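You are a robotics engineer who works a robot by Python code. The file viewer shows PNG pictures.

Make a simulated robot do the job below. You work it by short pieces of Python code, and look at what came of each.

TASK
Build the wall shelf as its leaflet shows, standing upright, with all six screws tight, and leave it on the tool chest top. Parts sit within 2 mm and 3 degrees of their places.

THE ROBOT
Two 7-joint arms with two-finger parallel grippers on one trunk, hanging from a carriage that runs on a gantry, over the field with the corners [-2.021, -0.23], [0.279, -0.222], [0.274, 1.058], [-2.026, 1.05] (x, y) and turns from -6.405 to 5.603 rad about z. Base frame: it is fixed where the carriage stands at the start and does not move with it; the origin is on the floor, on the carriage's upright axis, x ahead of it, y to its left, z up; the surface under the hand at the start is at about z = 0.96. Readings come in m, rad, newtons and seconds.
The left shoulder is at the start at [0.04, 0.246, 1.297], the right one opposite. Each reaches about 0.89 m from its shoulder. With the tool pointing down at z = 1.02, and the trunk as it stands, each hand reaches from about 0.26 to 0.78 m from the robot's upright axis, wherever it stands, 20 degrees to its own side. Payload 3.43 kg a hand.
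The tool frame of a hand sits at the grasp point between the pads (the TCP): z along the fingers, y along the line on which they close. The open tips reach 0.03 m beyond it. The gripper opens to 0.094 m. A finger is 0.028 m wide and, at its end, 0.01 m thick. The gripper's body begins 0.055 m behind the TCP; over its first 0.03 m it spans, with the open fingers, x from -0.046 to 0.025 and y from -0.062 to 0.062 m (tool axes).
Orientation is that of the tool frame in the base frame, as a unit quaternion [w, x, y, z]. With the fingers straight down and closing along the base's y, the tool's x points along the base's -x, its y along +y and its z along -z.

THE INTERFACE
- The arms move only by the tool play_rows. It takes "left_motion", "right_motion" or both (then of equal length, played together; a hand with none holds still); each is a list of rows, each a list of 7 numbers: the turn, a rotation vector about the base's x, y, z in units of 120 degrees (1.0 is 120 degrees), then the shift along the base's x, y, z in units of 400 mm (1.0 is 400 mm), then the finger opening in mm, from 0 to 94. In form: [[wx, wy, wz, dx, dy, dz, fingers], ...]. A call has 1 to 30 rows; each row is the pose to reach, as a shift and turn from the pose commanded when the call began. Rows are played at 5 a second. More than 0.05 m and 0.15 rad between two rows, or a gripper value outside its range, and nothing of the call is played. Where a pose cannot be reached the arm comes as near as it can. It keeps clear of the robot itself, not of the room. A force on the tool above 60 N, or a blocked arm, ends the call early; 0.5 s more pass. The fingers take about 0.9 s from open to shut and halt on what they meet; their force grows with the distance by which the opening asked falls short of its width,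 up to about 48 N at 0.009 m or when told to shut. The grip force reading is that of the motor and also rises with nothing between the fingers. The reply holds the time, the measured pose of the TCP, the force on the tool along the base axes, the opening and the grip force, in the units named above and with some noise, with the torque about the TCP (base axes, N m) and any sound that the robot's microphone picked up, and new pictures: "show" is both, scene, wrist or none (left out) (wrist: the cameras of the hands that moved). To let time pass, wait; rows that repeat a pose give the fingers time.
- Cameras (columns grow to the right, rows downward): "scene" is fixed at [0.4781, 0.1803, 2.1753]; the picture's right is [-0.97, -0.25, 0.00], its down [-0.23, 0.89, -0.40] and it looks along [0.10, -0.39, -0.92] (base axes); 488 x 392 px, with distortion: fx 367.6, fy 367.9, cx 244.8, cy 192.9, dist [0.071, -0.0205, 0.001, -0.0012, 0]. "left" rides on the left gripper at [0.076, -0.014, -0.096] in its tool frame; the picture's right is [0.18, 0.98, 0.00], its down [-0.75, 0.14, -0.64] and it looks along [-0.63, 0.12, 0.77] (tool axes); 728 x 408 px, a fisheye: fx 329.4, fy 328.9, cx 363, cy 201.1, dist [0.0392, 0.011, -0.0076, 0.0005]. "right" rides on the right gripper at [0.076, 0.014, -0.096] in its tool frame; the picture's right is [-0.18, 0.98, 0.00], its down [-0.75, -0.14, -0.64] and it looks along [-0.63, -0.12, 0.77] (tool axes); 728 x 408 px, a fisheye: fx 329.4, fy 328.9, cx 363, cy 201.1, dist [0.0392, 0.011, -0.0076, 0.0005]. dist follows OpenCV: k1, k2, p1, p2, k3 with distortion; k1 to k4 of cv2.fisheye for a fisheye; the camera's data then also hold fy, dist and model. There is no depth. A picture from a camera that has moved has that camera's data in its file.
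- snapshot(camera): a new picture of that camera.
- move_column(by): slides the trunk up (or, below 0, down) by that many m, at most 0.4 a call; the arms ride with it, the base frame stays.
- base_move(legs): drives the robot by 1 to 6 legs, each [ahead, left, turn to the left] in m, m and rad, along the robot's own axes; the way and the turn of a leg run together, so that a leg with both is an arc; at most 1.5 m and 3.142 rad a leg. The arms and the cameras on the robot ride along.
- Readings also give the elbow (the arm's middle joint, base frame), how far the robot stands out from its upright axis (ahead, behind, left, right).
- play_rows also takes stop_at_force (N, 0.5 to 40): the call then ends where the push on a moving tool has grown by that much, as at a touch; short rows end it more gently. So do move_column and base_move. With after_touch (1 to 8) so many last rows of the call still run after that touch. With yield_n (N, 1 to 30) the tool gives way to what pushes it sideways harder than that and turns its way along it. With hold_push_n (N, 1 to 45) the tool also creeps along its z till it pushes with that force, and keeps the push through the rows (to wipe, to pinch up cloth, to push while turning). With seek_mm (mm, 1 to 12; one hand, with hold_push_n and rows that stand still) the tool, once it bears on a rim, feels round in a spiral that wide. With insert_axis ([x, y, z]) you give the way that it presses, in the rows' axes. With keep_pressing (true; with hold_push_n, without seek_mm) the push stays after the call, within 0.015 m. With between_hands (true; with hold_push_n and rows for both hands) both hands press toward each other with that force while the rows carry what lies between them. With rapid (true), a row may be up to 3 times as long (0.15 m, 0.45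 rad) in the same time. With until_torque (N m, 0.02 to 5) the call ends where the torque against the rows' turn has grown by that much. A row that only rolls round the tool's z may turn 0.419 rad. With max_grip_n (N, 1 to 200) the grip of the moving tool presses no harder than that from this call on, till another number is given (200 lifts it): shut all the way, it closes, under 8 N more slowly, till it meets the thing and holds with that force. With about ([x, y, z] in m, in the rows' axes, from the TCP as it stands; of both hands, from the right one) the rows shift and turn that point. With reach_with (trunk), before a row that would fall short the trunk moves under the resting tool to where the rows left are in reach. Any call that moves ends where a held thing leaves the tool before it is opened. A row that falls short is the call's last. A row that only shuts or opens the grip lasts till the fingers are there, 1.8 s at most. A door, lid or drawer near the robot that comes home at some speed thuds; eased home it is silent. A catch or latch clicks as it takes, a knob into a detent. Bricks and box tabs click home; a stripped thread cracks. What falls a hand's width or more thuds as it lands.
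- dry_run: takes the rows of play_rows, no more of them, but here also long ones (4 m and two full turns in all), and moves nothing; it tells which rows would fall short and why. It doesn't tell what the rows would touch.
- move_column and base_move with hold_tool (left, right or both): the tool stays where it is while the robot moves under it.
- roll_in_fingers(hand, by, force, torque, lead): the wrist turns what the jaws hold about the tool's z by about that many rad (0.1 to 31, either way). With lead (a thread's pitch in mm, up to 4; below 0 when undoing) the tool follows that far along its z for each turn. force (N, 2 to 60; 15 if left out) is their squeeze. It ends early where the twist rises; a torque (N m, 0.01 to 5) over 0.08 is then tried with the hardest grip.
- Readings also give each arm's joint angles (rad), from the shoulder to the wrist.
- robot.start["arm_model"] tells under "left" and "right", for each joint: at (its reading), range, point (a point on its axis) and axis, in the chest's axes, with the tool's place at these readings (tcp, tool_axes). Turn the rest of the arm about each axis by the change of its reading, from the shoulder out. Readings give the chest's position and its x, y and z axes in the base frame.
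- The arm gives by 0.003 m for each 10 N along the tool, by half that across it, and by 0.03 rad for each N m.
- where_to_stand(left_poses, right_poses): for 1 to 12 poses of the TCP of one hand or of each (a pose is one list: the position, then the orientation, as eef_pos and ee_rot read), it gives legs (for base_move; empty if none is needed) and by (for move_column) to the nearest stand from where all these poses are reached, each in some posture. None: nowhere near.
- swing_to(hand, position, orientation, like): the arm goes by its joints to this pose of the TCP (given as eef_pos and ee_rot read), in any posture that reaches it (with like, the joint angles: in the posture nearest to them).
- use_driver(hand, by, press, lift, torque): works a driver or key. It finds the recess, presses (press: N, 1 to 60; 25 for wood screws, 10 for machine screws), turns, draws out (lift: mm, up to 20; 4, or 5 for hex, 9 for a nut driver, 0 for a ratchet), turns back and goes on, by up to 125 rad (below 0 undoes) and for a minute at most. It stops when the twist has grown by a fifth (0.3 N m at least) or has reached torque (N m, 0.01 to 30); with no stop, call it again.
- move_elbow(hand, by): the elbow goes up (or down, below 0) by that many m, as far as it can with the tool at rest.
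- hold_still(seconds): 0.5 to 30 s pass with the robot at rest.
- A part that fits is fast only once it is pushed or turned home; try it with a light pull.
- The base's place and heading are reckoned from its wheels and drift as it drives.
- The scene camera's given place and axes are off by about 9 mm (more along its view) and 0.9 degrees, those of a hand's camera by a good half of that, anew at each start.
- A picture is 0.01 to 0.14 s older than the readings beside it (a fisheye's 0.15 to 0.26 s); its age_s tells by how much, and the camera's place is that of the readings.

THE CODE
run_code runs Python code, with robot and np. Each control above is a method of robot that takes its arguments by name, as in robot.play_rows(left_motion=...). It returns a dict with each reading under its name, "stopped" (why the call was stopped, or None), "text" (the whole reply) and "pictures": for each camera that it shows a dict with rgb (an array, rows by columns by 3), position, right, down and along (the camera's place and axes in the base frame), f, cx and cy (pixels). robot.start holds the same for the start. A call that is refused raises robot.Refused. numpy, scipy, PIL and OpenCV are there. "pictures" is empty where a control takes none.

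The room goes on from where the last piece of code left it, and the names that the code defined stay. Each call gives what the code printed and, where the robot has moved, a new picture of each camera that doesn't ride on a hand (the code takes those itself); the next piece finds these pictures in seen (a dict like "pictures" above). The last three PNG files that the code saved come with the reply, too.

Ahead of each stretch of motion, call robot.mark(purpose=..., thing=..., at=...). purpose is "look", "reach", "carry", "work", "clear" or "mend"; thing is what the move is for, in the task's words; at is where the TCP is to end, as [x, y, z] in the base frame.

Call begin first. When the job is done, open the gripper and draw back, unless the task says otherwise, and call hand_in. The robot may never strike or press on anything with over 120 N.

Request:
begin()

```text
The code runs in /workdir/runs/start0.
time_s: 0.0
left_eef_pos: [0.3176, 0.0422, 1.2146]
left_ee_rot: [-0.001, 0.0, 1.0, 0.001]
left_force: [1.5, 0.2, -0.4]
left_ft_torque: [-0.03, -0.01, 0.02]
left_opening: 0.0938
left_grasp_force: 0.1
left_joint angles: [2.471, 0.34, -1.852, 2.204, -1.063, 0.698, -2.786]
left_elbow: [0.2515, 0.3328, 1.5497]
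right_eef_pos: [0.4293, -0.3199, 1.3006]
right_ee_rot: [-0.001, -0.001, 1.0, 0.0]
right_force: [0.5, -0.6, 0.1]
right_ft_torque: [-0.03, 0.0, 0.01]
right_opening: 0.0938
right_grasp_force: 0.1
right_joint angles: [-0.251, 2.546, 0.508, 1.874, -1.253, 0.894, 2.421]
right_elbow: [0.1384, -0.424, 1.5662]
trunk travel left (down, up): [-0.45, 0.331]
robot x, y, heading: [0.0013, 0.0025, 0.002]
stands out: [0.483, 0.094, 0.403, 0.506]
chest position: [-0.0004, 0.0009, 1.2975]
chest axes: [[1.0, 0.0, 0.0], [0.0, 1.0, 0.0], [0.0, 0.0, 1.0]]
at 0 s; pictures: scene
```

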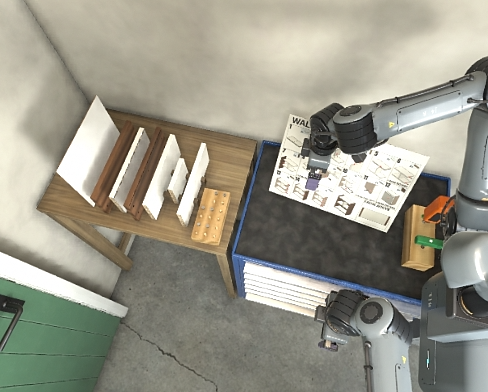

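```python
from PIL import Image
import os, json
print(os.getcwd())
print({k:(v if k not in('pictures','text') else '...') for k,v in robot.start.items()})
def save(p,name,scale=1):
    im=Image.fromarray(p['rgb'])
    if scale!=1: im=im.resize((int(im.width*scale),int(im.height*scale)),Image.LANCZOS)
    im.save(name)
P={}
for c in ['scene','left','right']:
    r=robot.snapshot(camera=c)
    print(r.keys())
    p=r['pictures'][c]; P[c]=p
    print({k:v for k,v in p.items() if k!='rgb'})
    save(p,f'{c}0.png',3 if c=='scene' else 2)
```

```text
/workdir/runs/start0
{'stopped': None, 'text': '...', 'time_s': 0.0, 'left_eef_pos': [0.3176, 0.0422, 1.2146], 'left_ee_rot': [-0.001, 0.0, 1.0, 0.001], 'left_force': [1.5, 0.2, -0.4], 'left_ft_torque': [-0.03, -0.01, 0.02], 'left_opening': 0.0938, 'left_grasp_force': 0.1, 'left_joint angles': [2.471, 0.34, -1.852, 2.204, -1.063, 0.698, -2.786], 'left_elbow': [0.2515, 0.3328, 1.5497], 'right_eef_pos': [0.4293, -0.3199, 1.3006], 'right_ee_rot': [-0.001, -0.001, 1.0, 0.0], 'right_force': [0.5, -0.6, 0.1], 'right_ft_torque': [-0.03, 0.0, 0.01], 'right_opening': 0.0938, 'right_grasp_force': 0.1, 'right_joint angles': [-0.251, 2.546, 0.508, 1.874, -1.253, 0.894, 2.421], 'right_elbow': [0.1384, -0.424, 1.5662], 'trunk travel left (down, up)': [-0.45, 0.331], 'robot x, y, heading': [0.0013, 0.0025, 0.002], 'stands out': [0.483, 0.094, 0.403, 0.506], 'chest position': [-0.0004, 0.0009, 1.2975], 'chest axes': [[1.0, 0.0, 0.0], [0.0, 1.0, 0.0], [0.0, 0.0, 1.0]], 'pictures': '...', 'arm_model': {'left': {'at': [2.47208, 0.34086, -1.85232, 2.20383, -1.06221, 0.69831, -2.78642], 'range': [[-1.15192, 2.96706], [-0.40143, 2.56563], [-2.56563, 2.56563], [0.03491, 2.51327], [-1.46608, 1.46608], [-2.00713, 2.00713], [-3.00197, 3.00197]], 'point':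 [[0.04, 0.1732, 0.0], [0.04, 0.2462, 0.0], [0.0994, 0.2802, 0.0751], [0.2512, 0.3311, 0.2529], [0.2709, 0.0602, 0.1674], [0.318, 0.0428, 0.1075], [0.318, 0.0428, 0.0525]], 'axis': [[0.0, -1.0, 0.0], [-0.7841, 0.0, 0.6206], [-0.5849, -0.3343, -0.739], [0.6957, 0.2618, -0.669], [-0.7183, 0.2661, -0.6428], [0.3472, 0.9378, 0.0002], [0.0, -0.0002, 1.0]], 'slides': [False, False, False, False, False, False, False], 'tcp': [0.318, 0.0428, -0.0825], 'tool_axes': [[-1.0, -0.0006, 0.0], [-0.0006, 1.0, 0.0002], [0.0, 0.0002, -1.0]]}, 'right': {'at': [-0.25115, 2.54731, 0.50789, 1.87483, -1.2528, 0.89413, 2.42042], 'range': [[-1.15192, 2.96706], [-0.40143, 2.56563], [-2.56563, 2.56563], [0.03491, 2.51327], [-1.46608, 1.46608], [-2.00713, 2.00713], [-3.00197, 3.00197]], 'point': [[0.04, -0.1732, 0.0], [0.04, -0.2462, 0.0], [0.0609, -0.3031, 0.0816], [0.1383, -0.4233, 0.2734], [0.3824, -0.28, 0.2424], [0.4282, -0.3202, 0.1934], [0.4282, -0.3202, 0.1384]], 'axis': [[0.0, -1.0, 0.0], [-0.9686, 0.0, 0.2485], [0.2059, -0.5599, 0.8026], [-0.3495, 0.724, 0.5948], [0.4701, -0.4136, 0.7797], [0.6606, 0.7508, 0.0], [0.0, -0.0001, -1.0]], 'slides': [False, False, False, False, False, False, False], 'tcp': [0.4282, -0.3202, 0.0034], 'tool_axes': [[-1.0, 0.0004, 0.0], [0.0004, 1.0, -0.0001], [0.0, -0.0001, -1.0]]}}}
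dict_keys(['stopped', 'text', 'taken', 'pictures'])
{'position': array([0.4781, 0.1803, 2.1753]), 'right': array([-0.9677, -0.2521,  0.    ]), 'down': array([-0.2309,  0.8863, -0.4014]), 'along': array([ 0.1012, -0.3884, -0.9159]), 'f': 367.6, 'cx': 244.8, 'cy': 192.9, 'fy': 367.9, 'dist': array([ 0.071 , -0.0205,  0.001 , -0.0012,  0.    ]), 'model': 'radial', 'age_s': 0.04}
dict_keys(['stopped', 'text', 'taken', 'pictures'])
{'position': array([0.2417, 0.0292, 1.3097]), 'right': array([-1.851e-01,  9.827e-01,  8.000e-04]), 'down': array([0.7533, 0.1414, 0.6424]), 'along': array([ 0.6311,  0.1195, -0.7665]), 'f': 329.4, 'cx': 363.0, 'cy': 201.1, 'fy': 328.9, 'dist': array([ 0.0392,  0.011 , -0.0076,  0.0005]), 'model': 'fisheye', 'age_s': 0.202}
dict_keys(['stopped', 'text', 'taken', 'pictures'])
{'position': array([ 0.3524, -0.3062,  1.3957]), 'right': array([0.1853, 0.9826, 0.0019]), 'down': array([ 0.7544, -0.1435,  0.6405]), 'along': array([ 0.6297, -0.1173, -0.7679]), 'f': 329.4, 'cx': 363.0, 'cy': 201.1, 'fy': 328.9, 'dist': array([ 0.0392,  0.011 , -0.0076,  0.0005]), 'model': 'fisheye', 'age_s': 0.182}
at 0 s; pictures: scene0.png, left0.png, right0.png
```

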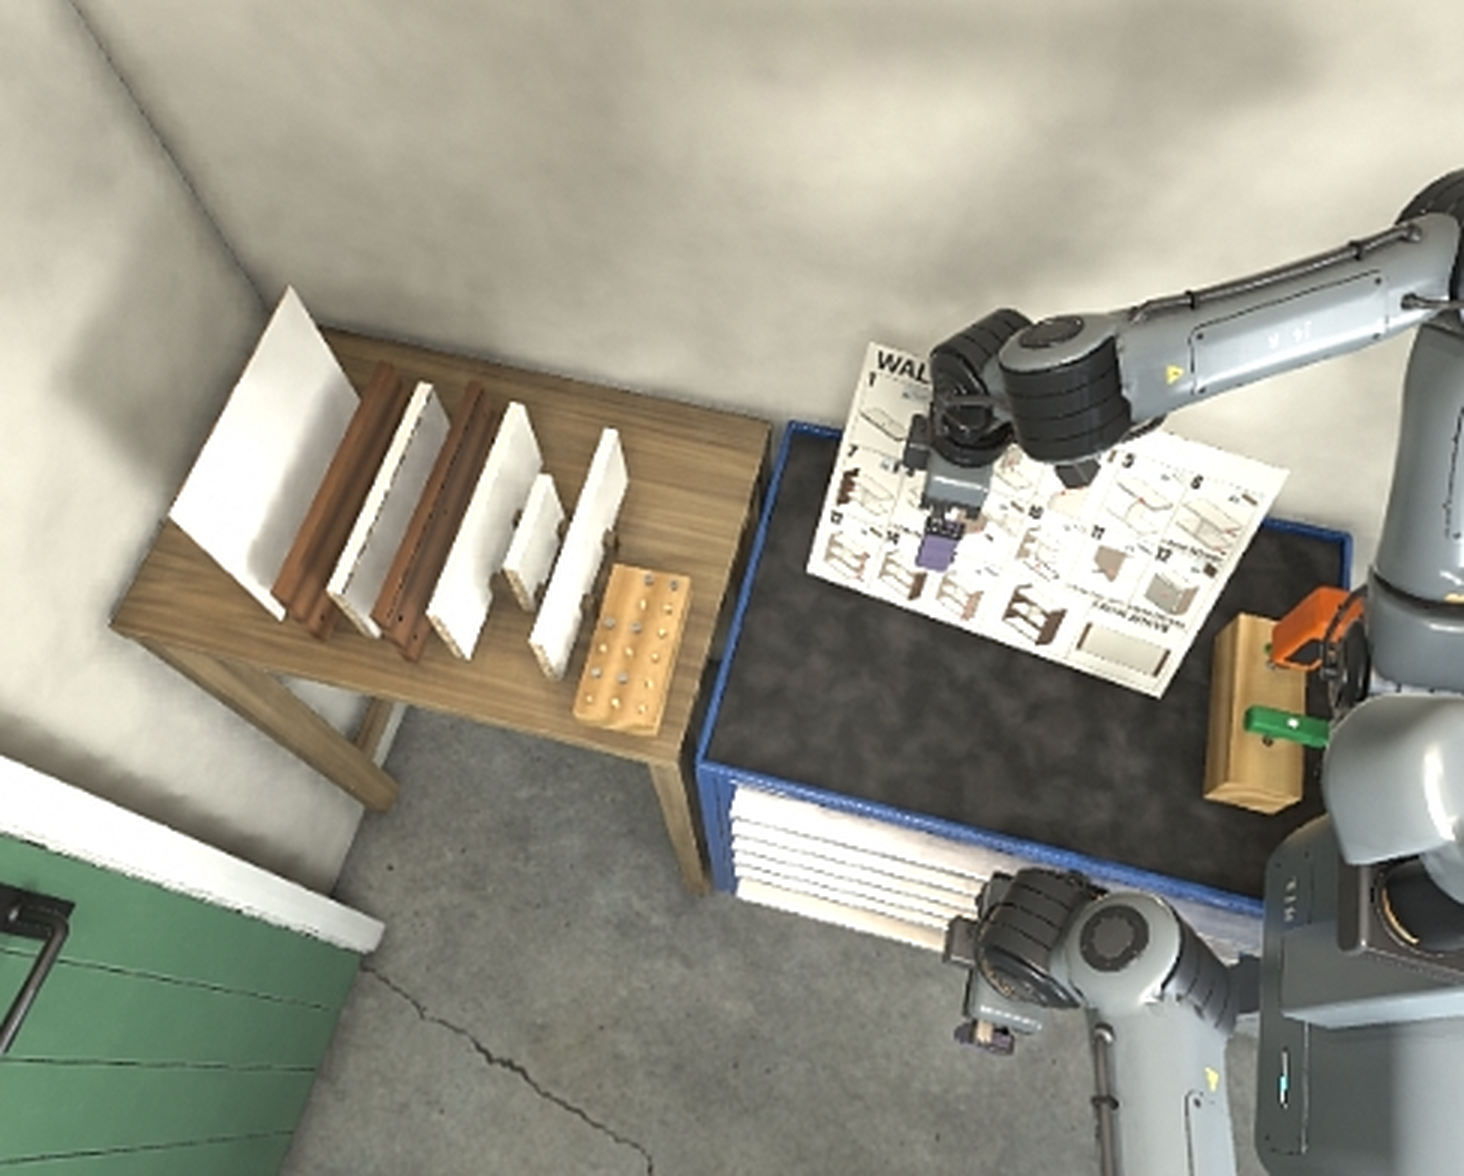

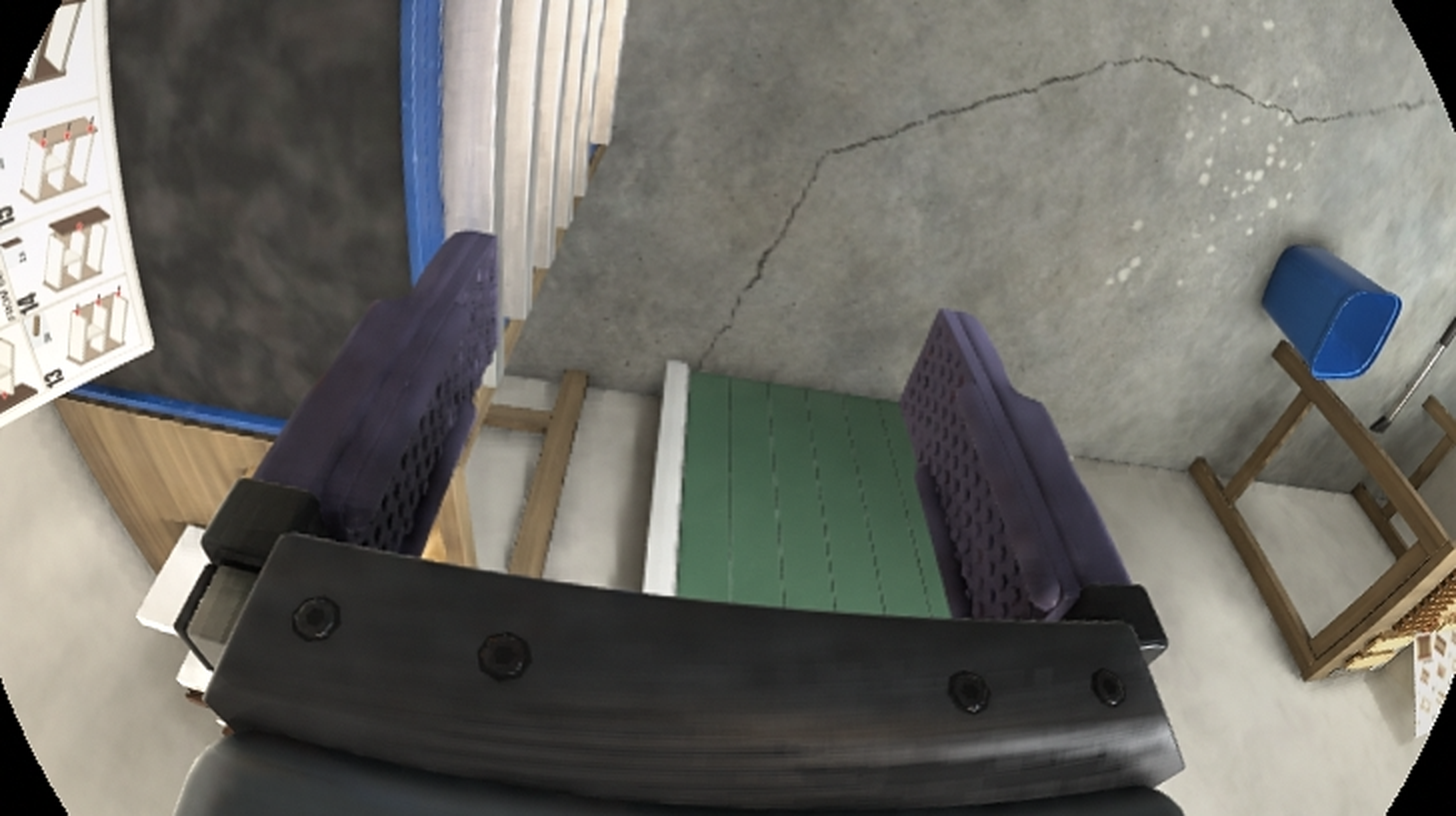

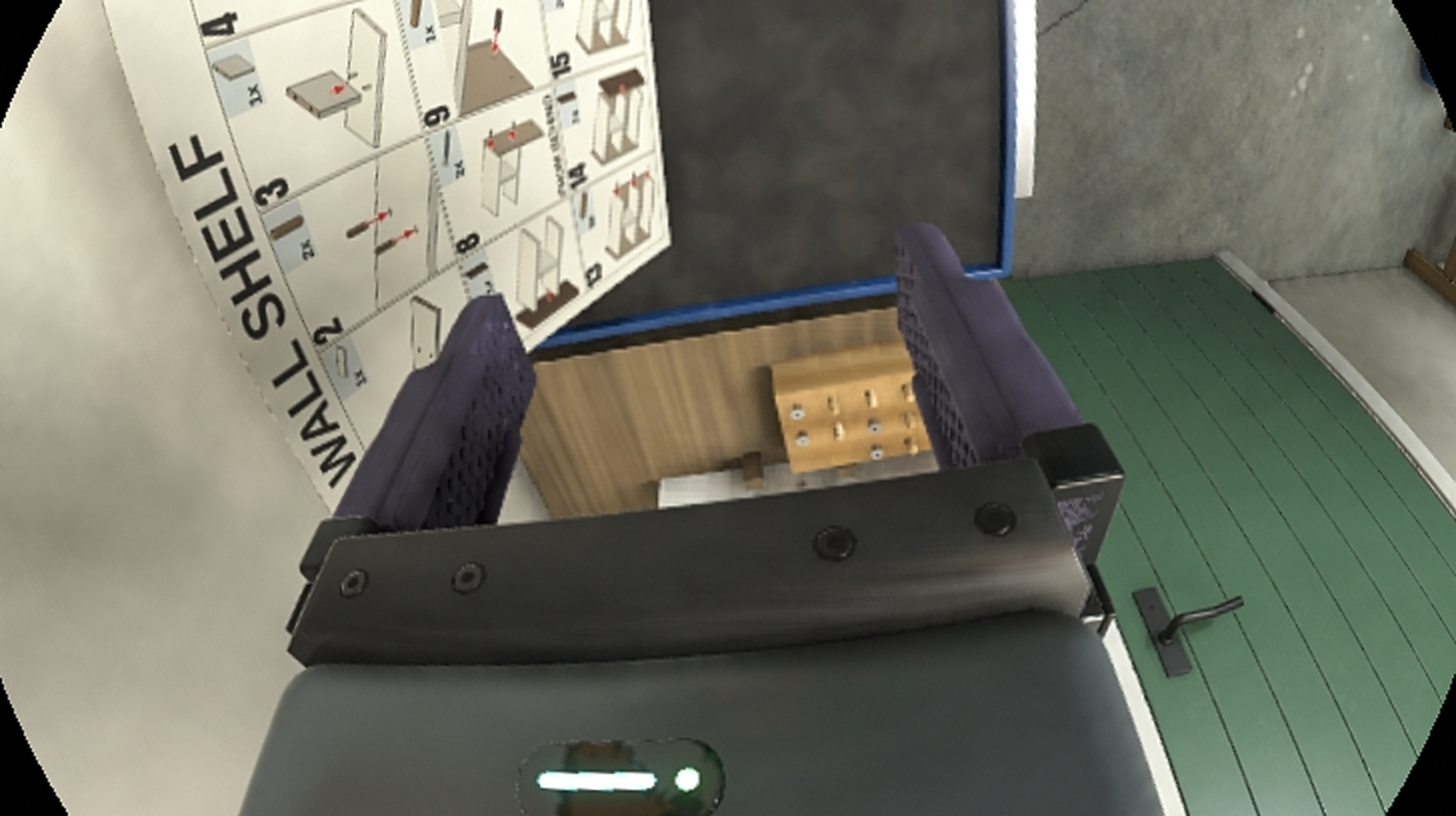

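```python
import cv2
from scipy.spatial.transform import Rotation as Rot
from scipy.optimize import least_squares
def Kof(p): return np.array([[p['f'],0,p['cx']],[0,p.get('fy',p['f']),p['cy']],[0,0,1.]])
def Rof(p):
    M=np.array([p['right'],p['down'],p['along']],float).T
    u,s,vt=np.linalg.svd(M); return u@vt   # cam->base
def proj(p,X):
    X=np.atleast_2d(np.array(X,float)); Xc=(X-p['position'])@Rof(p)
    K=Kof(p); d=np.array(p['dist'],float)
    if p['model']=='fisheye':
        r=np.hypot(Xc[:,0],Xc[:,1]); th=np.arctan2(r,Xc[:,2])
        td=th*(1+d[0]*th**2+d[1]*th**4+d[2]*th**6+d[3]*th**8)
        s=td/np.maximum(r,1e-12)
        return np.c_[K[0,0]*Xc[:,0]*s+K[0,2],K[1,1]*Xc[:,1]*s+K[1,2]]
    x=Xc[:,0]/Xc[:,2]; y=Xc[:,1]/Xc[:,2]; r2=x*x+y*y
    k=1+d[0]*r2+d[1]*r2**2+d[4]*r2**3
    xd=x*k+2*d[2]*x*y+d[3]*(r2+2*x*x); yd=y*k+d[2]*(r2+2*y*y)+2*d[3]*x*y
    return np.c_[K[0,0]*xd+K[0,2],K[1,1]*yd+K[1,2]]
def rays(p,uv):
    uv=np.atleast_2d(np.array(uv,float)); K=Kof(p); d=np.array(p['dist'],float)
    if p['model']=='fisheye':
        x=(uv[:,0]-K[0,2])/K[0,0]; y=(uv[:,1]-K[1,2])/K[1,1]; td=np.hypot(x,y); th=td.copy()
        for i in range(20):
            f=th*(1+d[0]*th**2+d[1]*th**4+d[2]*th**6+d[3]*th**8)-td
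            fp=1+3*d[0]*th**2+5*d[1]*th**4+7*d[2]*th**6+9*d[3]*th**8
            th-=f/fp
        s=np.sin(th)/np.maximum(td,1e-12); v=np.c_[x*s,y*s,np.cos(th)]
    else:
        n=cv2.undistortPoints(uv.reshape(-1,1,2),K,d).reshape(-1,2); v=np.c_[n,np.ones(len(n))]
        v/=np.linalg.norm(v,axis=1)[:,None]
    return v@Rof(p).T
def onplane(p,uv,z=None,pt=None,n=None):
    if z is not None: pt=np.array([0,0,z]); n=np.array([0,0,1.])
    v=rays(p,uv); o=np.array(p['position'])
    t=((np.array(pt)-o)@n)/(v@n); return o+v*t[:,None]
def tri(obs):
    A=np.zeros((3,3)); b=np.zeros(3)
    for p,uv in obs:
        v=rays(p,uv)[0]; M=np.eye(3)-np.outer(v,v); A+=M; b+=M@p['position']
    X=np.linalg.solve(A,b)
    return X,[np.round(proj(p,X)[0]-np.array(uv),1) for p,uv in obs]
def ortho(p,o,ex,ey,w,h,res):
    # picture of a plane: origin o = top-left, ex right, ey down (m), res m/px
    W=int(w/res);H=int(h/res)
    gx,gy=np.meshgrid(np.arange(W)*res,np.arange(H)*res)
    X=np.array(o)[None]+gx.reshape(-1,1)*np.array(ex)[None]+gy.reshape(-1,1)*np.array(ey)[None]
    uv=proj(p,X).astype(np.float32)
    return cv2.remap(p['rgb'],uv[:,0].reshape(H,W),uv[:,1].reshape(H,W),cv2.INTER_CUBIC)
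np.set_printoptions(precision=4,suppress=True,linewidth=160)
s=P['scene']
for n,uv in dict(chestFL=(700,765),chestBL=(790,425),chestBR=(1350,535),front2=(1260,912),leafBL=(808,572),leafBR=(1160,697)).items():
    print(n,onplane(s,np.array(uv)/3,0.96))
r=P['right']
for n,a,b in [('leafBL',(808,572),(670,244)),('chestFL',(697,765),(1012,275)),('block corner',(690,577),(775,393)),('screw',(674,585),(797,411)),('screw2',(648,580),(802,438)),('panel',(612,430),(660,480))]:
    print(n,tri([(s,np.array(a)/3-.33),(r,np.array(b)/2-.25)]))
print(tri([(s,np.array((808,572))/3-.33),(P['left'],np.array((153,348))/2-.25),(r,np.array((670,244))/2-.25)]))
```

```text
chestFL [[ 0.5923 -0.1056  0.96  ]]
chestBL [[ 0.5976 -0.5607  0.96  ]]
chestBR [[-0.0898 -0.5777  0.96  ]]
front2 [[-0.0152 -0.1064  0.96  ]]
leafBL [[ 0.5287 -0.366   0.96  ]]
leafBR [[ 0.1063 -0.3153  0.96  ]]
leafBL (array([ 0.5361, -0.3706,  0.9794]), [array([-1.1, -3.5]), array([ 6.4, -7. ])])
chestFL (array([ 0.6102, -0.1175,  0.9564]), [array([-2.8, -4.1]), array([ 5.6, -8.8])])
block corner (array([ 0.6655, -0.3188,  1.0003]), [array([-0.7, -3.1]), array([ 5.1, -5.1])])
screw (array([ 0.6805, -0.3031,  1.0063]), [array([-0.8, -3.5]), array([ 5.7, -5.7])])
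screw2 (array([ 0.7114, -0.3024,  1.0046]), [array([-0.7, -3.5]), array([ 5.6, -5.3])])
panel (array([ 0.8092, -0.4742,  0.9599]), [array([0.3, 5.5]), array([-8. ,  6.8])])
(array([ 0.5377, -0.3693,  0.9798]), [array([-1.6, -3.3]), array([-1.6, -1.9]), array([ 7.5, -6. ])])
at 0 s; pictures: none, as the robot has not moved
```

```python
import time
def crop(p,box,scale,name=None,rot=0):
    im=Image.fromarray(p['rgb']).crop(box); im=im.resize((int(im.width*scale),int(im.height*scale)),Image.BICUBIC)
    if rot: im=im.rotate(rot,expand=True)
    if name: im.save(name)
    return im
# leaflet rectangle from the scene camera
cor=np.array([(869,343),(1289,469),(1160,697),(808,572)])/3-.33
def res(x):
    R=Rot.from_rotvec(x[:3]).as_matrix(); o=x[3:6]; w,h=x[6],x[7]
    X=np.array([o,o+R[:,0]*w,o+R[:,0]*w+R[:,1]*h,o+R[:,1]*h])
    return np.r_[(proj(s,X)-cor).ravel(),(X[3,2]-0.975)*300,(X[2,2]-X[3,2])*300]
R0=np.array([[-1,0,0],[0,.7,-.7],[0,0,0]],float).T; R0[:,2]=np.cross(R0[:,0],R0[:,1])
o=least_squares(res,np.r_[Rot.from_matrix(R0).as_rotvec(),.5,-.55,1.2,.42,.3]); print(o.x,o.fun)
R=Rot.from_rotvec(o.x[:3]).as_matrix(); print(R.T)
Image.fromarray(ortho(s,o.x[3:6],R[:,0],R[:,1],o.x[6],o.x[7],0.0003)).save('a.png')
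crop(P['right'],(40,0,360,260),4,'b.png',rot=-90)
crop(s,(30,80,250,260),6,'c.png')
```

```text
[ 0.1526  2.7833 -1.5686  0.515  -0.5124  1.2311  0.4215  0.2993] [ 0.4905 -0.0893  0.0709  0.2709  0.0058 -0.5457 -0.661   0.3493  0.0003  0.3492]
[[-0.9938  0.1109  0.0028]
 [ 0.0551  0.5148 -0.8555]
 [-0.0963 -0.8501 -0.5178]]
at 0 s; pictures: a.png, b.png, c.png
```

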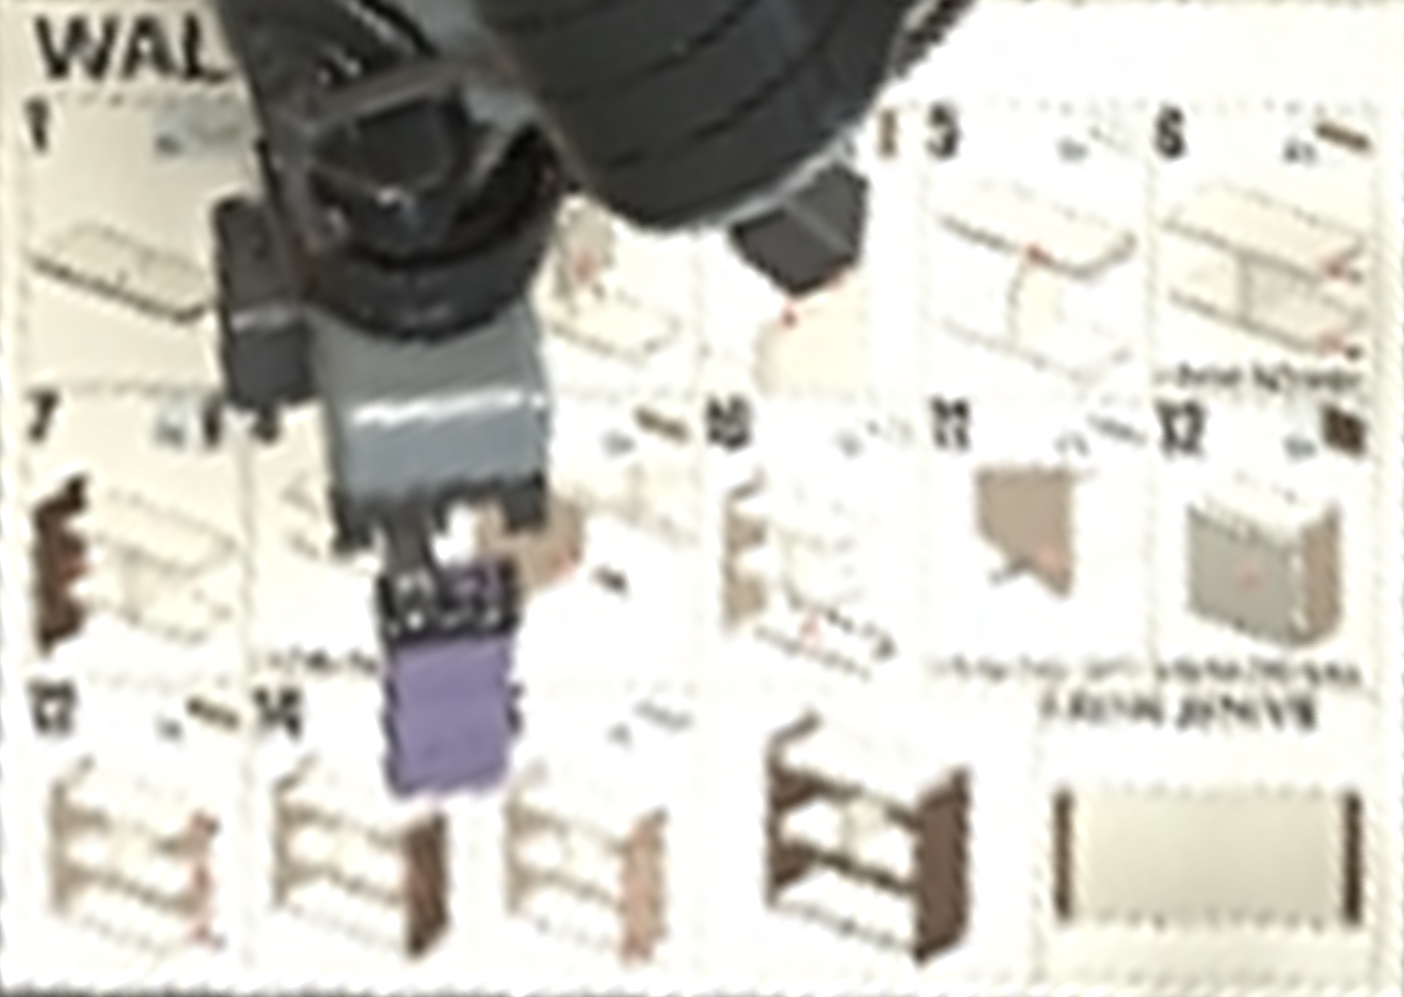

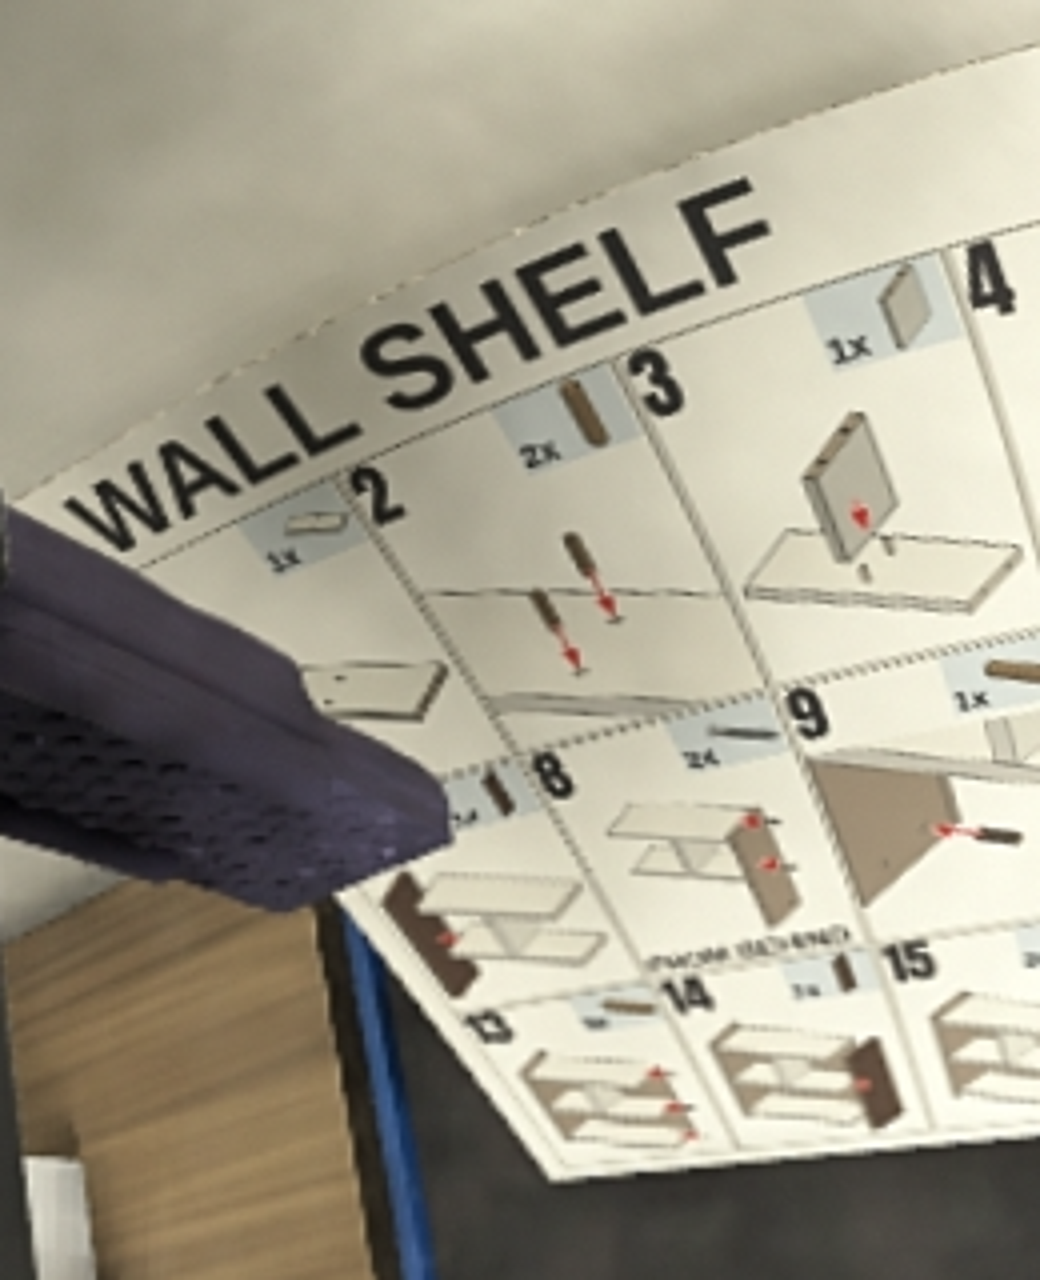

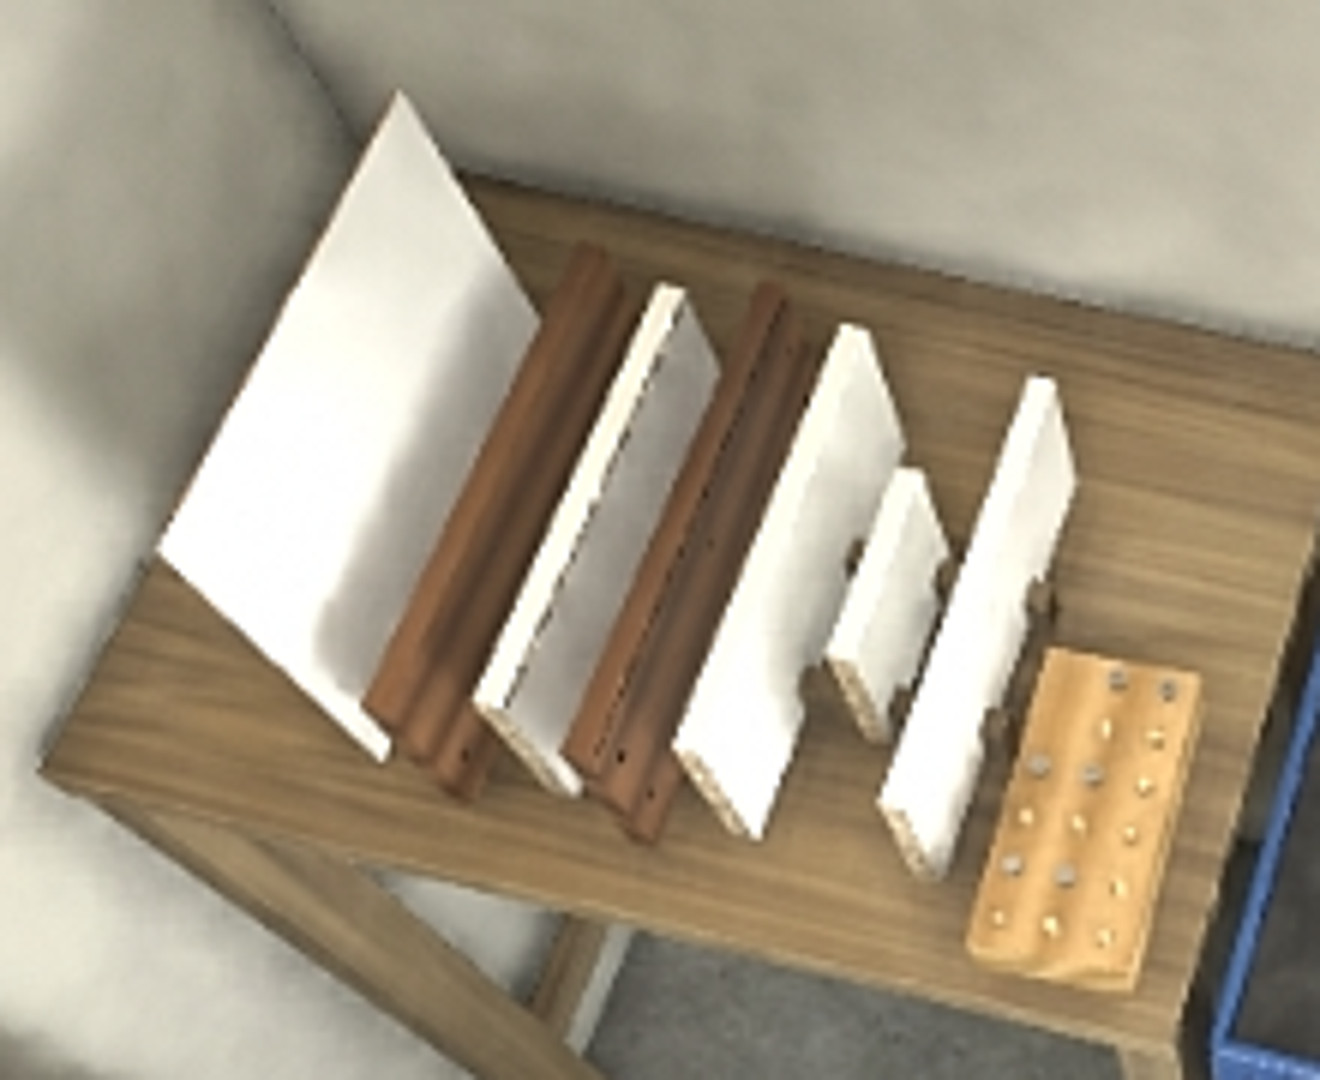

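```python
A=[];B=[];ims=[]
for i in range(12):
    r=robot.snapshot(camera='right'); p=r['pictures']['right']; A.append(p['position']); B.append(np.r_[p['right'],p['along']]); ims.append(p['rgb'].astype(float))
print(r['text'],r['taken'])
print(np.mean(A,0),np.std(A,0),np.std(B,0)); print(np.std(ims,0).mean())
print([m for m in dir(robot) if not m.startswith('_')])
print(robot.start['text'])
d=robot.dry_run(right_motion=[[0,0,-0.3,0,0.1,0,94]])
print(d)
import inspect
for m in ['play_rows','mark','hold_still','base_move','swing_to','use_driver']:
    try: print(m,inspect.signature(getattr(robot,m)),getattr(robot,m).__doc__)
    except Exception as e: print(m,e)
crop(s,(390,180,470,285),12,'c.png')
```

```text
taken 
[ 0.3524 -0.3062  1.3957] [0. 0. 0.] [0. 0. 0. 0. 0. 0.]
4.4636425781117985
['Refused', 'start']
time_s: 0.0
left_eef_pos: [0.3176, 0.0422, 1.2146]
left_ee_rot: [-0.001, 0.0, 1.0, 0.001]
left_force: [1.5, 0.2, -0.4]
left_ft_torque: [-0.03, -0.01, 0.02]
left_opening: 0.0938
left_grasp_force: 0.1
left_joint angles: [2.471, 0.34, -1.852, 2.204, -1.063, 0.698, -2.786]
left_elbow: [0.2515, 0.3328, 1.5497]
right_eef_pos: [0.4293, -0.3199, 1.3006]
right_ee_rot: [-0.001, -0.001, 1.0, 0.0]
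right_force: [0.5, -0.6, 0.1]
right_ft_torque: [-0.03, 0.0, 0.01]
right_opening: 0.0938
right_grasp_force: 0.1
right_joint angles: [-0.251, 2.546, 0.508, 1.874, -1.253, 0.894, 2.421]
right_elbow: [0.1384, -0.424, 1.5662]
trunk travel left (down, up): [-0.45, 0.331]
robot x, y, heading: [0.0013, 0.0025, 0.002]
stands out: [0.483, 0.094, 0.403, 0.506]
chest position: [-0.0004, 0.0009, 1.2975]
chest axes: [[1.0, 0.0, 0.0], [0.0, 1.0, 0.0], [0.0, 0.0, 1.0]]
{'stopped': None, 'text': 'right hand would fall short: row 1 (row 1: joint 5, 7 at its end (1 is at the shoulder); short by 0.005 m and 0.07 rad; the last pose is in reach with the trunk moved by -0.05 m; with reach_with the robot looks for a place from which the rows are in reach)', 'right hand would fall short': 'row 1 (row 1: joint 5, 7 at its end (1 is at the shoulder); short by 0.005 m and 0.07 rad; the last pose is in reach with the trunk moved by -0.05 m; with reach_with the robot looks for a place from which the rows are in reach)', 'pictures': {}}
play_rows (**given) None
mark (**given) None
hold_still (**given) None
base_move (**given) None
swing_to (**given) None
use_driver (**given) None
at 0 s; pictures: scene, c.png
```

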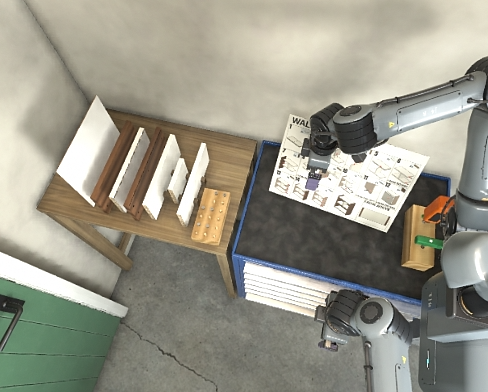

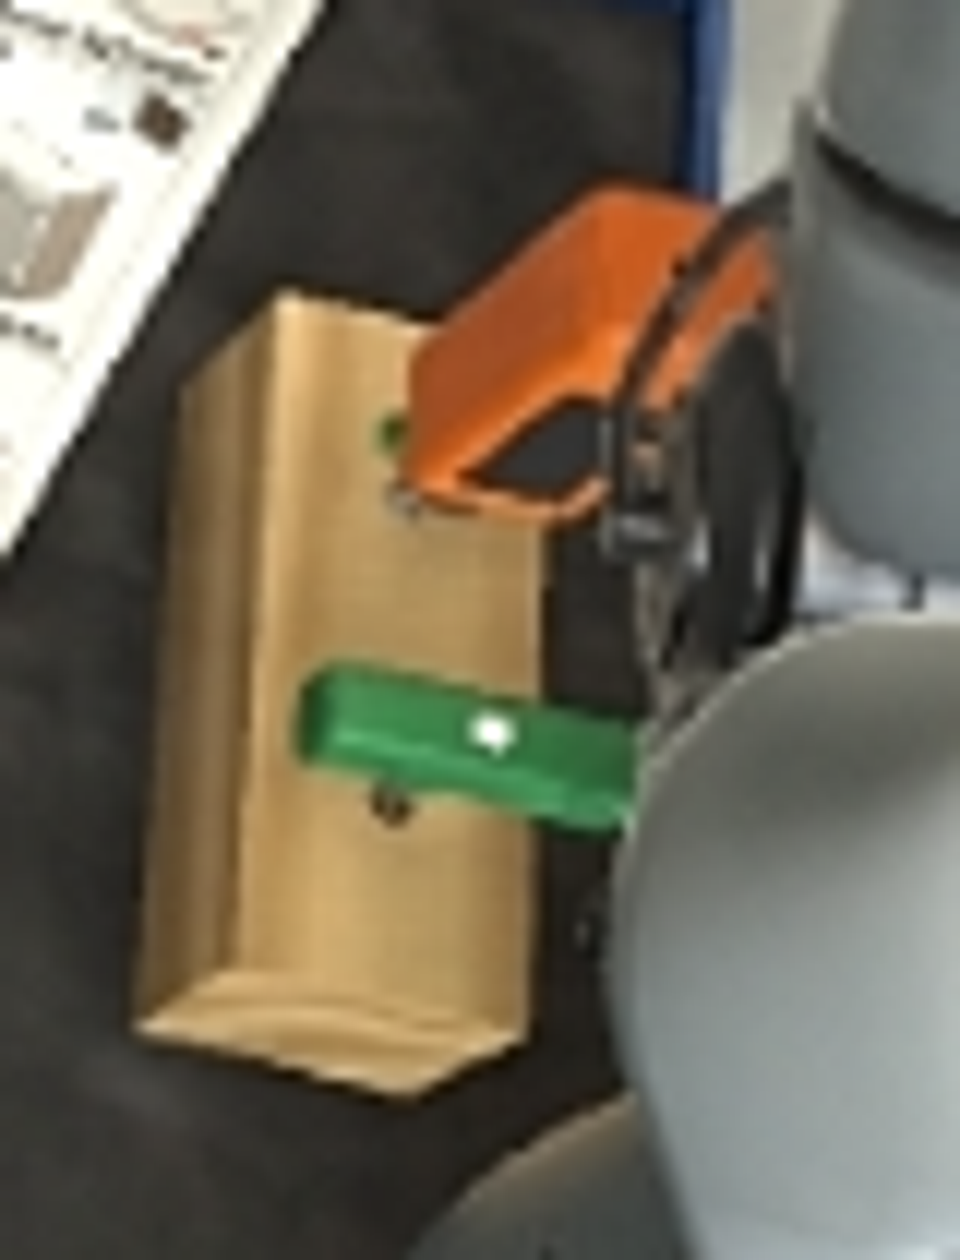

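```python
AM=robot.start['arm_model']
def rv(a,t):
    a=np.array(a,float); a=a/np.linalg.norm(a); K=np.array([[0,-a[2],a[1]],[a[2],0,-a[0]],[-a[1],a[0],0]])
    return np.eye(3)+np.sin(t)*K+(1-np.cos(t))*K@K
def Rz(d): return rv([0,0,1],np.radians(d))
def Rx(d): return rv([1,0,0],np.radians(d))
def Ry(d): return rv([0,1,0],np.radians(d))
MOD={h:dict(at=np.array(AM[h]['at']),rng=np.array(AM[h]['range']),pt=np.array(AM[h]['point']),ax=np.array(AM[h]['axis'])/np.linalg.norm(AM[h]['axis'],axis=1)[:,None],tcp=np.array(AM[h]['tcp']),R=np.array(AM[h]['tool_axes']).T) for h in ('left','right')}
def fk(h,q,full=False):
    m=MOD[h]; R=np.eye(3); t=np.zeros(3); pts=[];axs=[]
    for i in range(7):
        pts.append(R@m['pt'][i]+t); axs.append(R@m['ax'][i])
        Ri=rv(m['ax'][i],q[i]-m['at'][i]); t=R@(m['pt'][i]-Ri@m['pt'][i])+t; R=R@Ri
    p=R@m['tcp']+t; Rt=R@m['R']
    return (p,Rt,np.array(pts),np.array(axs)) if full else (p,Rt)
def ik(h,p,R,q0,it=60,mar=0.03):
    m=MOD[h]; q=np.array(q0,float); lo=m['rng'][:,0]+mar; hi=m['rng'][:,1]-mar
    for k in range(it):
        pc,Rc,pts,axs=fk(h,q,True)
        e=np.r_[p-pc,0.3*Rot.from_matrix(R@Rc.T).as_rotvec()]
        if np.linalg.norm(e)<2e-4: break
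        J=np.r_[np.cross(axs,pc-pts).T,0.3*axs.T]
        for rep in range(2):
            dq=J.T@np.linalg.solve(J@J.T+1e-4*np.eye(6),e)
            bad=((q<=lo+1e-6)&(dq<0))|((q>=hi-1e-6)&(dq>0))
            if not bad.any(): break
            J[:,bad]=0
        dq*=min(1,0.4/np.abs(dq).max()); q=np.clip(q+dq,lo,hi)
    return q,np.linalg.norm(e)
def tochest(p,R,stand):
    x,y,hd,z=stand; Rb=Rz(hd); return Rb.T@(np.array(p)-np.array([x,y,z])),Rb.T@R
rng=np.random.default_rng(0)
def iks(h,p,R,stand,n=16):
    pc,Rc=tochest(p,R,stand); m=MOD[h]; out=[]
    for i in range(n):
        q,e=ik(h,pc,Rc,rng.uniform(m['rng'][:,0],m['rng'][:,1]))
        if e<1e-3:
            mg=np.min(np.minimum(q-m['rng'][:,0],m['rng'][:,1]-q)); out.append((mg,q))
    out.sort(key=lambda a:-a[0]); return out
def Rdown(yaw):
    # fingers down; camera looks (horizontally) along heading yaw (deg)
    return Rz(yaw)@np.diag([-1.,1,-1])
for h in MOD:
    p,R,pts,axs=fk(h,np.zeros(7),True); print(h,p,R.T,pts,axs,sep='\n')
st=(0.27,0.2,-90,1.2975)
for h,p in [('left',(0.35,-0.23,1.03)),('left',(0.69,-0.22,1.03)),('right',(0.35,-0.23,1.03)),('right',(0.03,-0.33,1.17))]:
    for yaw in range(-180,180,45):
        o=iks(h,p,Rdown(yaw),st,10)
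        print(h,p,yaw,len(o),[np.round(a[1],1).tolist() for a in o[:2]])
```

```text
left
[ 0.0401  0.2463 -0.89  ]
[[-1.     -0.0001  0.0001]
 [-0.0001  1.      0.    ]
 [-0.0001  0.     -1.    ]]
[[ 0.04    0.1732  0.    ]
 [ 0.04    0.2462  0.    ]
 [ 0.04    0.2462 -0.1016]
 [ 0.0714  0.2463 -0.3388]
 [ 0.0401  0.2463 -0.6218]
 [ 0.0401  0.2463 -0.7   ]
 [ 0.0401  0.2463 -0.755 ]]
[[ 0.     -1.      0.    ]
 [ 1.      0.     -0.    ]
 [ 0.     -0.      1.    ]
 [ 0.0001 -1.     -0.    ]
 [ 1.      0.0001  0.    ]
 [ 0.0001 -1.     -0.    ]
 [ 0.0001 -0.      1.    ]]
right
[ 0.04   -0.2463 -0.89  ]
[[-1.     -0.      0.    ]
 [-0.      1.      0.0001]
 [-0.      0.0001 -1.    ]]
[[ 0.04   -0.1732  0.    ]
 [ 0.04   -0.2462  0.    ]
 [ 0.04   -0.2462 -0.1017]
 [ 0.0712 -0.2462 -0.3388]
 [ 0.0399 -0.2462 -0.6218]
 [ 0.04   -0.2463 -0.7   ]
 [ 0.04   -0.2463 -0.755 ]]
[[ 0.     -1.      0.    ]
 [-1.      0.     -0.    ]
 [-0.     -0.     -1.    ]
 [ 0.     -1.     -0.    ]
 [-1.     -0.     -0.    ]
 [ 0.     -1.     -0.    ]
 [-0.      0.0001 -1.    ]]
left (0.35, -0.23, 1.03) -180 0 []
left (0.35, -0.23, 1.03) -135 1 [[2.2, 0.2, -2.4, 2.0, -0.7, 0.4, 2.5]]
left (0.35, -0.23, 1.03) -90 0 []
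left (0.35, -0.23, 1.03) -45 0 []
left (0.35, -0.23, 1.03) 0 2 [[1.9, 0.4, -2.0, 1.9, -1.2, 0.2, -1.6], [2.2, 0.2, -2.4, 2.0, -0.7, 0.4, -1.4]]
left (0.35, -0.23, 1.03) 45 2 [[1.7, 0.4, -1.8, 1.9, -1.4, 0.1, -0.9], [1.7, 0.4, -1.7, 1.9, -1.4, 0.1, -0.9]]
left (0.35, -0.23, 1.03) 90 2 [[2.3, 0.1, -2.5, 2.0, -0.5, 0.4, 0.2], [1.7, 0.4, -1.7, 1.9, -1.4, 0.1, -0.1]]
left (0.35, -0.23, 1.03) 135 2 [[2.1, 0.3, -2.2, 1.9, -1.0, 0.3, 0.8], [1.7, 0.4, -1.8, 1.9, -1.4, 0.1, 0.7]]
left (0.69, -0.22, 1.03) -180 7 [[-0.7, 2.2, 0.3, 2.0, -1.0, 0.3, 0.8], [2.0, -0.3, 2.0, 2.0, 1.1, 0.2, 1.6]]
left (0.69, -0.22, 1.03) -135 4 [[-0.6, 2.2, 0.2, 2.0, -0.9, 0.3, 1.6], [-0.9, 2.0, 0.7, 1.9, -1.2, 0.2, 1.5]]
left (0.69, -0.22, 1.03) -90 2 [[2.3, -0.1, 2.4, 2.0, 0.6, 0.4, 2.9], [2.3, -0.1, 2.4, 2.0, 0.6, 0.4, 3.0]]
left (0.69, -0.22, 1.03) -45 2 [[1.9, -0.4, 1.9, 1.9, 1.2, 0.2, -2.3], [1.8, -0.4, 1.9, 1.9, 1.3, 0.2, -2.3]]
left (0.69, -0.22, 1.03) 0 2 [[1.9, -0.4, 1.9, 1.9, 1.3, 0.2, -1.5], [-1.1, 1.9, 1.0, 1.9, -1.4, 0.1, -2.5]]
left (0.69, -0.22, 1.03) 45 4 [[-0.7, 2.2, 0.3, 2.0, -1.0, 0.3, -1.6], [-0.9, 2.0, 0.7, 1.9, -1.3, 0.2, -1.7]]
left (0.69, -0.22, 1.03) 90 7 [[-0.7, 2.1, 0.4, 2.0, -1.1, 0.2, -0.8], [-0.7, 2.1, 0.4, 2.0, -1.1, 0.2, -0.8]]
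left (0.69, -0.22, 1.03) 135 9 [[-0.6, 2.2, 0.3, 2.0, -0.9, 0.3, 0.0], [2.0, 1.2, -2.2, 1.9, -1.4, 0.1, -0.1]]
right (0.35, -0.23, 1.03) -180 0 []
right (0.35, -0.23, 1.03) -135 1 [[1.8, -0.1, -1.9, 1.5, -1.3, 0.3, -2.3]]
right (0.35, -0.23, 1.03) -90 2 [[2.0, -0.1, -2.1, 1.6, -1.0, 0.4, -3.0], [2.0, -0.1, -2.1, 1.6, -1.0, 0.4, -3.0]]
right (0.35, -0.23, 1.03) -45 3 [[1.7, -0.1, -1.8, 1.5, -1.4, 0.2, 2.3], [1.7, -0.0, -1.7, 1.5, -1.4, 0.1, 2.3]]
right (0.35, -0.23, 1.03) 0 2 [[2.1, -0.2, -2.3, 1.6, -0.7, 0.5, 1.9], [1.7, -0.1, -1.8, 1.5, -1.4, 0.2, 1.6]]
right (0.35, -0.23, 1.03) 45 1 [[1.7, -0.0, -1.7, 1.5, -1.4, 0.1, 0.8]]
right (0.35, -0.23, 1.03) 90 0 []
right (0.35, -0.23, 1.03) 135 0 []
right (0.03, -0.33, 1.17) -180 0 []
right (0.03, -0.33, 1.17) -135 1 [[2.2, 0.6, -2.2, 1.6, -1.3, 0.5, -3.0]]
right (0.03, -0.33, 1.17) -90 1 [[2.2, 0.6, -2.0, 1.6, -1.4, 0.5, 2.5]]
right (0.03, -0.33, 1.17) -45 0 []
right (0.03, -0.33, 1.17) 0 0 []
right (0.03, -0.33, 1.17) 45 1 [[2.2, 0.6, -2.1, 1.6, -1.4, 0.5, 0.1]]
right (0.03, -0.33, 1.17) 90 2 [[2.2, 0.6, -2.1, 1.6, -1.4, 0.5, -0.6], [2.2, 0.6, -2.0, 1.6, -1.4, 0.5, -0.7]]
right (0.03, -0.33, 1.17) 135 0 []
at 0 s; pictures: none, as the robot has not moved
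```

```python
def c6(u,v): return np.array([30+u/6-.42,80+v/6-.42])
def vert(top,bot,zb):
    B=onplane(s,c6(*bot),zb)[0]; v=rays(s,c6(*top))[0]; o=s['position']
    t=((B[:2]-o[:2])@v[:2])/(v[:2]@v[:2]); return B,o+t*v
print(tri([(s,np.array((770,421))/3-.33),(P['right'],np.array((532,362))/2-.25)]))
for n,tf,bf,tb in [('p1',(900,815),(945,878),(1052,380)),('div',(850,662),(890,738),(922,470)),('p3',(693,755),(760,842),(866,328)),('s1',(588,765),(655,843),(782,285)),('p5',(495,712),(582,790),(684,290)),('s2',(385,715),(470,800),(603,248)),('back',(160,550),(385,762),(400,90))]:
    B,T=vert(tf,bf,0.96); print(n,B,T,onplane(s,c6(*tb),T[2]))
for uv in [(1048,648),(1202,675),(1138,975),(970,935)]: print(onplane(s,c6(*uv),0.99))
for uv in [(40,768),(1180,1030),(1310,352)]: print(onplane(s,c6(*uv),0.96))
```

```text
(array([ 0.6173, -0.521 ,  0.999 ]), [array([-0.2,  3.9]), array([-7.4,  5.3])])
p1 [ 0.7744 -0.164   0.96  ] [ 0.7803 -0.1588  1.075 ] [[ 0.7811 -0.4345  1.075 ]]
div [ 0.8332 -0.2388  0.96  ] [ 0.8356 -0.2367  1.0732] [[ 0.8355 -0.3601  1.0732]]
p3 [ 0.8847 -0.1583  0.96  ] [ 0.8872 -0.1552  1.1021] [[ 0.8856 -0.4252  1.1021]]
s1 [ 0.9428 -0.1427  0.96  ] [ 0.9439 -0.1411  1.0866] [[ 0.9477 -0.4491  1.0866]]
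p5 [ 0.9955 -0.1629  0.96  ] [ 1.0002 -0.1557  1.0911] [[ 0.9988 -0.4288  1.0911]]
s2 [ 1.0553 -0.1412  0.96  ] [ 1.0557 -0.1405  1.089 ] [[ 1.0549 -0.4451  1.089 ]]
back [ 1.112 -0.151  0.96 ] [ 1.1127 -0.1497  1.2342] [[ 1.1133 -0.4256  1.2342]]
[[ 0.7531 -0.3061  0.99  ]]
[[ 0.6606 -0.3122  0.99  ]]
[[ 0.6462 -0.1287  0.99  ]]
[[ 0.7431 -0.1274  0.99  ]]
[[ 1.2993 -0.0991  0.96  ]]
[[ 0.6188 -0.112   0.96  ]]
[[ 0.6587 -0.5606  0.96  ]]
at 0 s; pictures: none, as the robot has not moved
```

```python
ST={}
def upd(r):
    for k,v in r.items():
        if k not in('pictures','text','stopped'): ST[k]=v
    return r
upd(robot.start)
def q2R(q): return Rot.from_quat([q[1],q[2],q[3],q[0]]).as_matrix()
def R2q(R):
    q=Rot.from_matrix(R).as_quat(); return [float(q[3]),float(q[0]),float(q[1]),float(q[2])]
def pose(h): return np.array(ST[h+'_eef_pos']),q2R(ST[h+'_ee_rot'])
PICS=[]
def snap(c,n=4):
    ps=[robot.snapshot(camera=c)['pictures'][c] for i in range(n)]
    p=dict(ps[-1]); p['rgb']=np.clip(np.mean([a['rgb'].astype(float) for a in ps],0)+.5,0,255).astype(np.uint8)
    p['cam']=c; p['st']=dict(ST); p['id']=len(PICS); PICS.append(p); return p
robot.mark(purpose='look',thing='leaflet',at=[0.312,-0.118,1.215])
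r=upd(robot.base_move(legs=[[0.055,0.369,-np.pi/2]]))
print(r['text'])
pl=snap('left'); pr=snap('right'); save(pl,'a.png',2); save(pr,'b.png',2)
print(pl['position'],pr['position'])
```

```text
time_s: 4.4
left_eef_pos: [0.3131, -0.1183, 1.214]
left_ee_rot: [0.0, 0.704, 0.71, 0.0]
left_force: [-0.4, -0.3, -0.3]
left_ft_torque: [-0.01, 0.03, 0.01]
left_opening: 0.0938
left_grasp_force: 0.0
left_joint angles: [2.471, 0.34, -1.852, 2.204, -1.063, 0.698, -2.786]
left_elbow: [0.6005, -0.0478, 1.5484]
right_eef_pos: [-0.0487, -0.2312, 1.3013]
right_ee_rot: [0.0, 0.704, 0.71, 0.0]
right_force: [0.7, 0.4, -0.2]
right_ft_torque: [-0.02, 0.01, 0.0]
right_opening: 0.0938
right_grasp_force: 0.2
right_joint angles: [-0.251, 2.546, 0.508, 1.874, -1.253, 0.894, 2.421]
right_elbow: [-0.1543, 0.0584, 1.5705]
trunk travel left (down, up): [-0.45, 0.331]
robot x, y, heading: [0.2695, 0.1988, -1.561]
stands out: [0.483, 0.094, 0.403, 0.506]
chest position: [0.2674, 0.2007, 1.2969]
chest axes: [[0.0084, -1.0, 0.0], [1.0, 0.0084, -0.0002], [0.0002, 0.0, 1.0]]
cut short: leg 1
[ 0.2987 -0.0414  1.3099] [-0.0331 -0.1547  1.397 ]
at 4 s; pictures: scene, a.png, b.png
```

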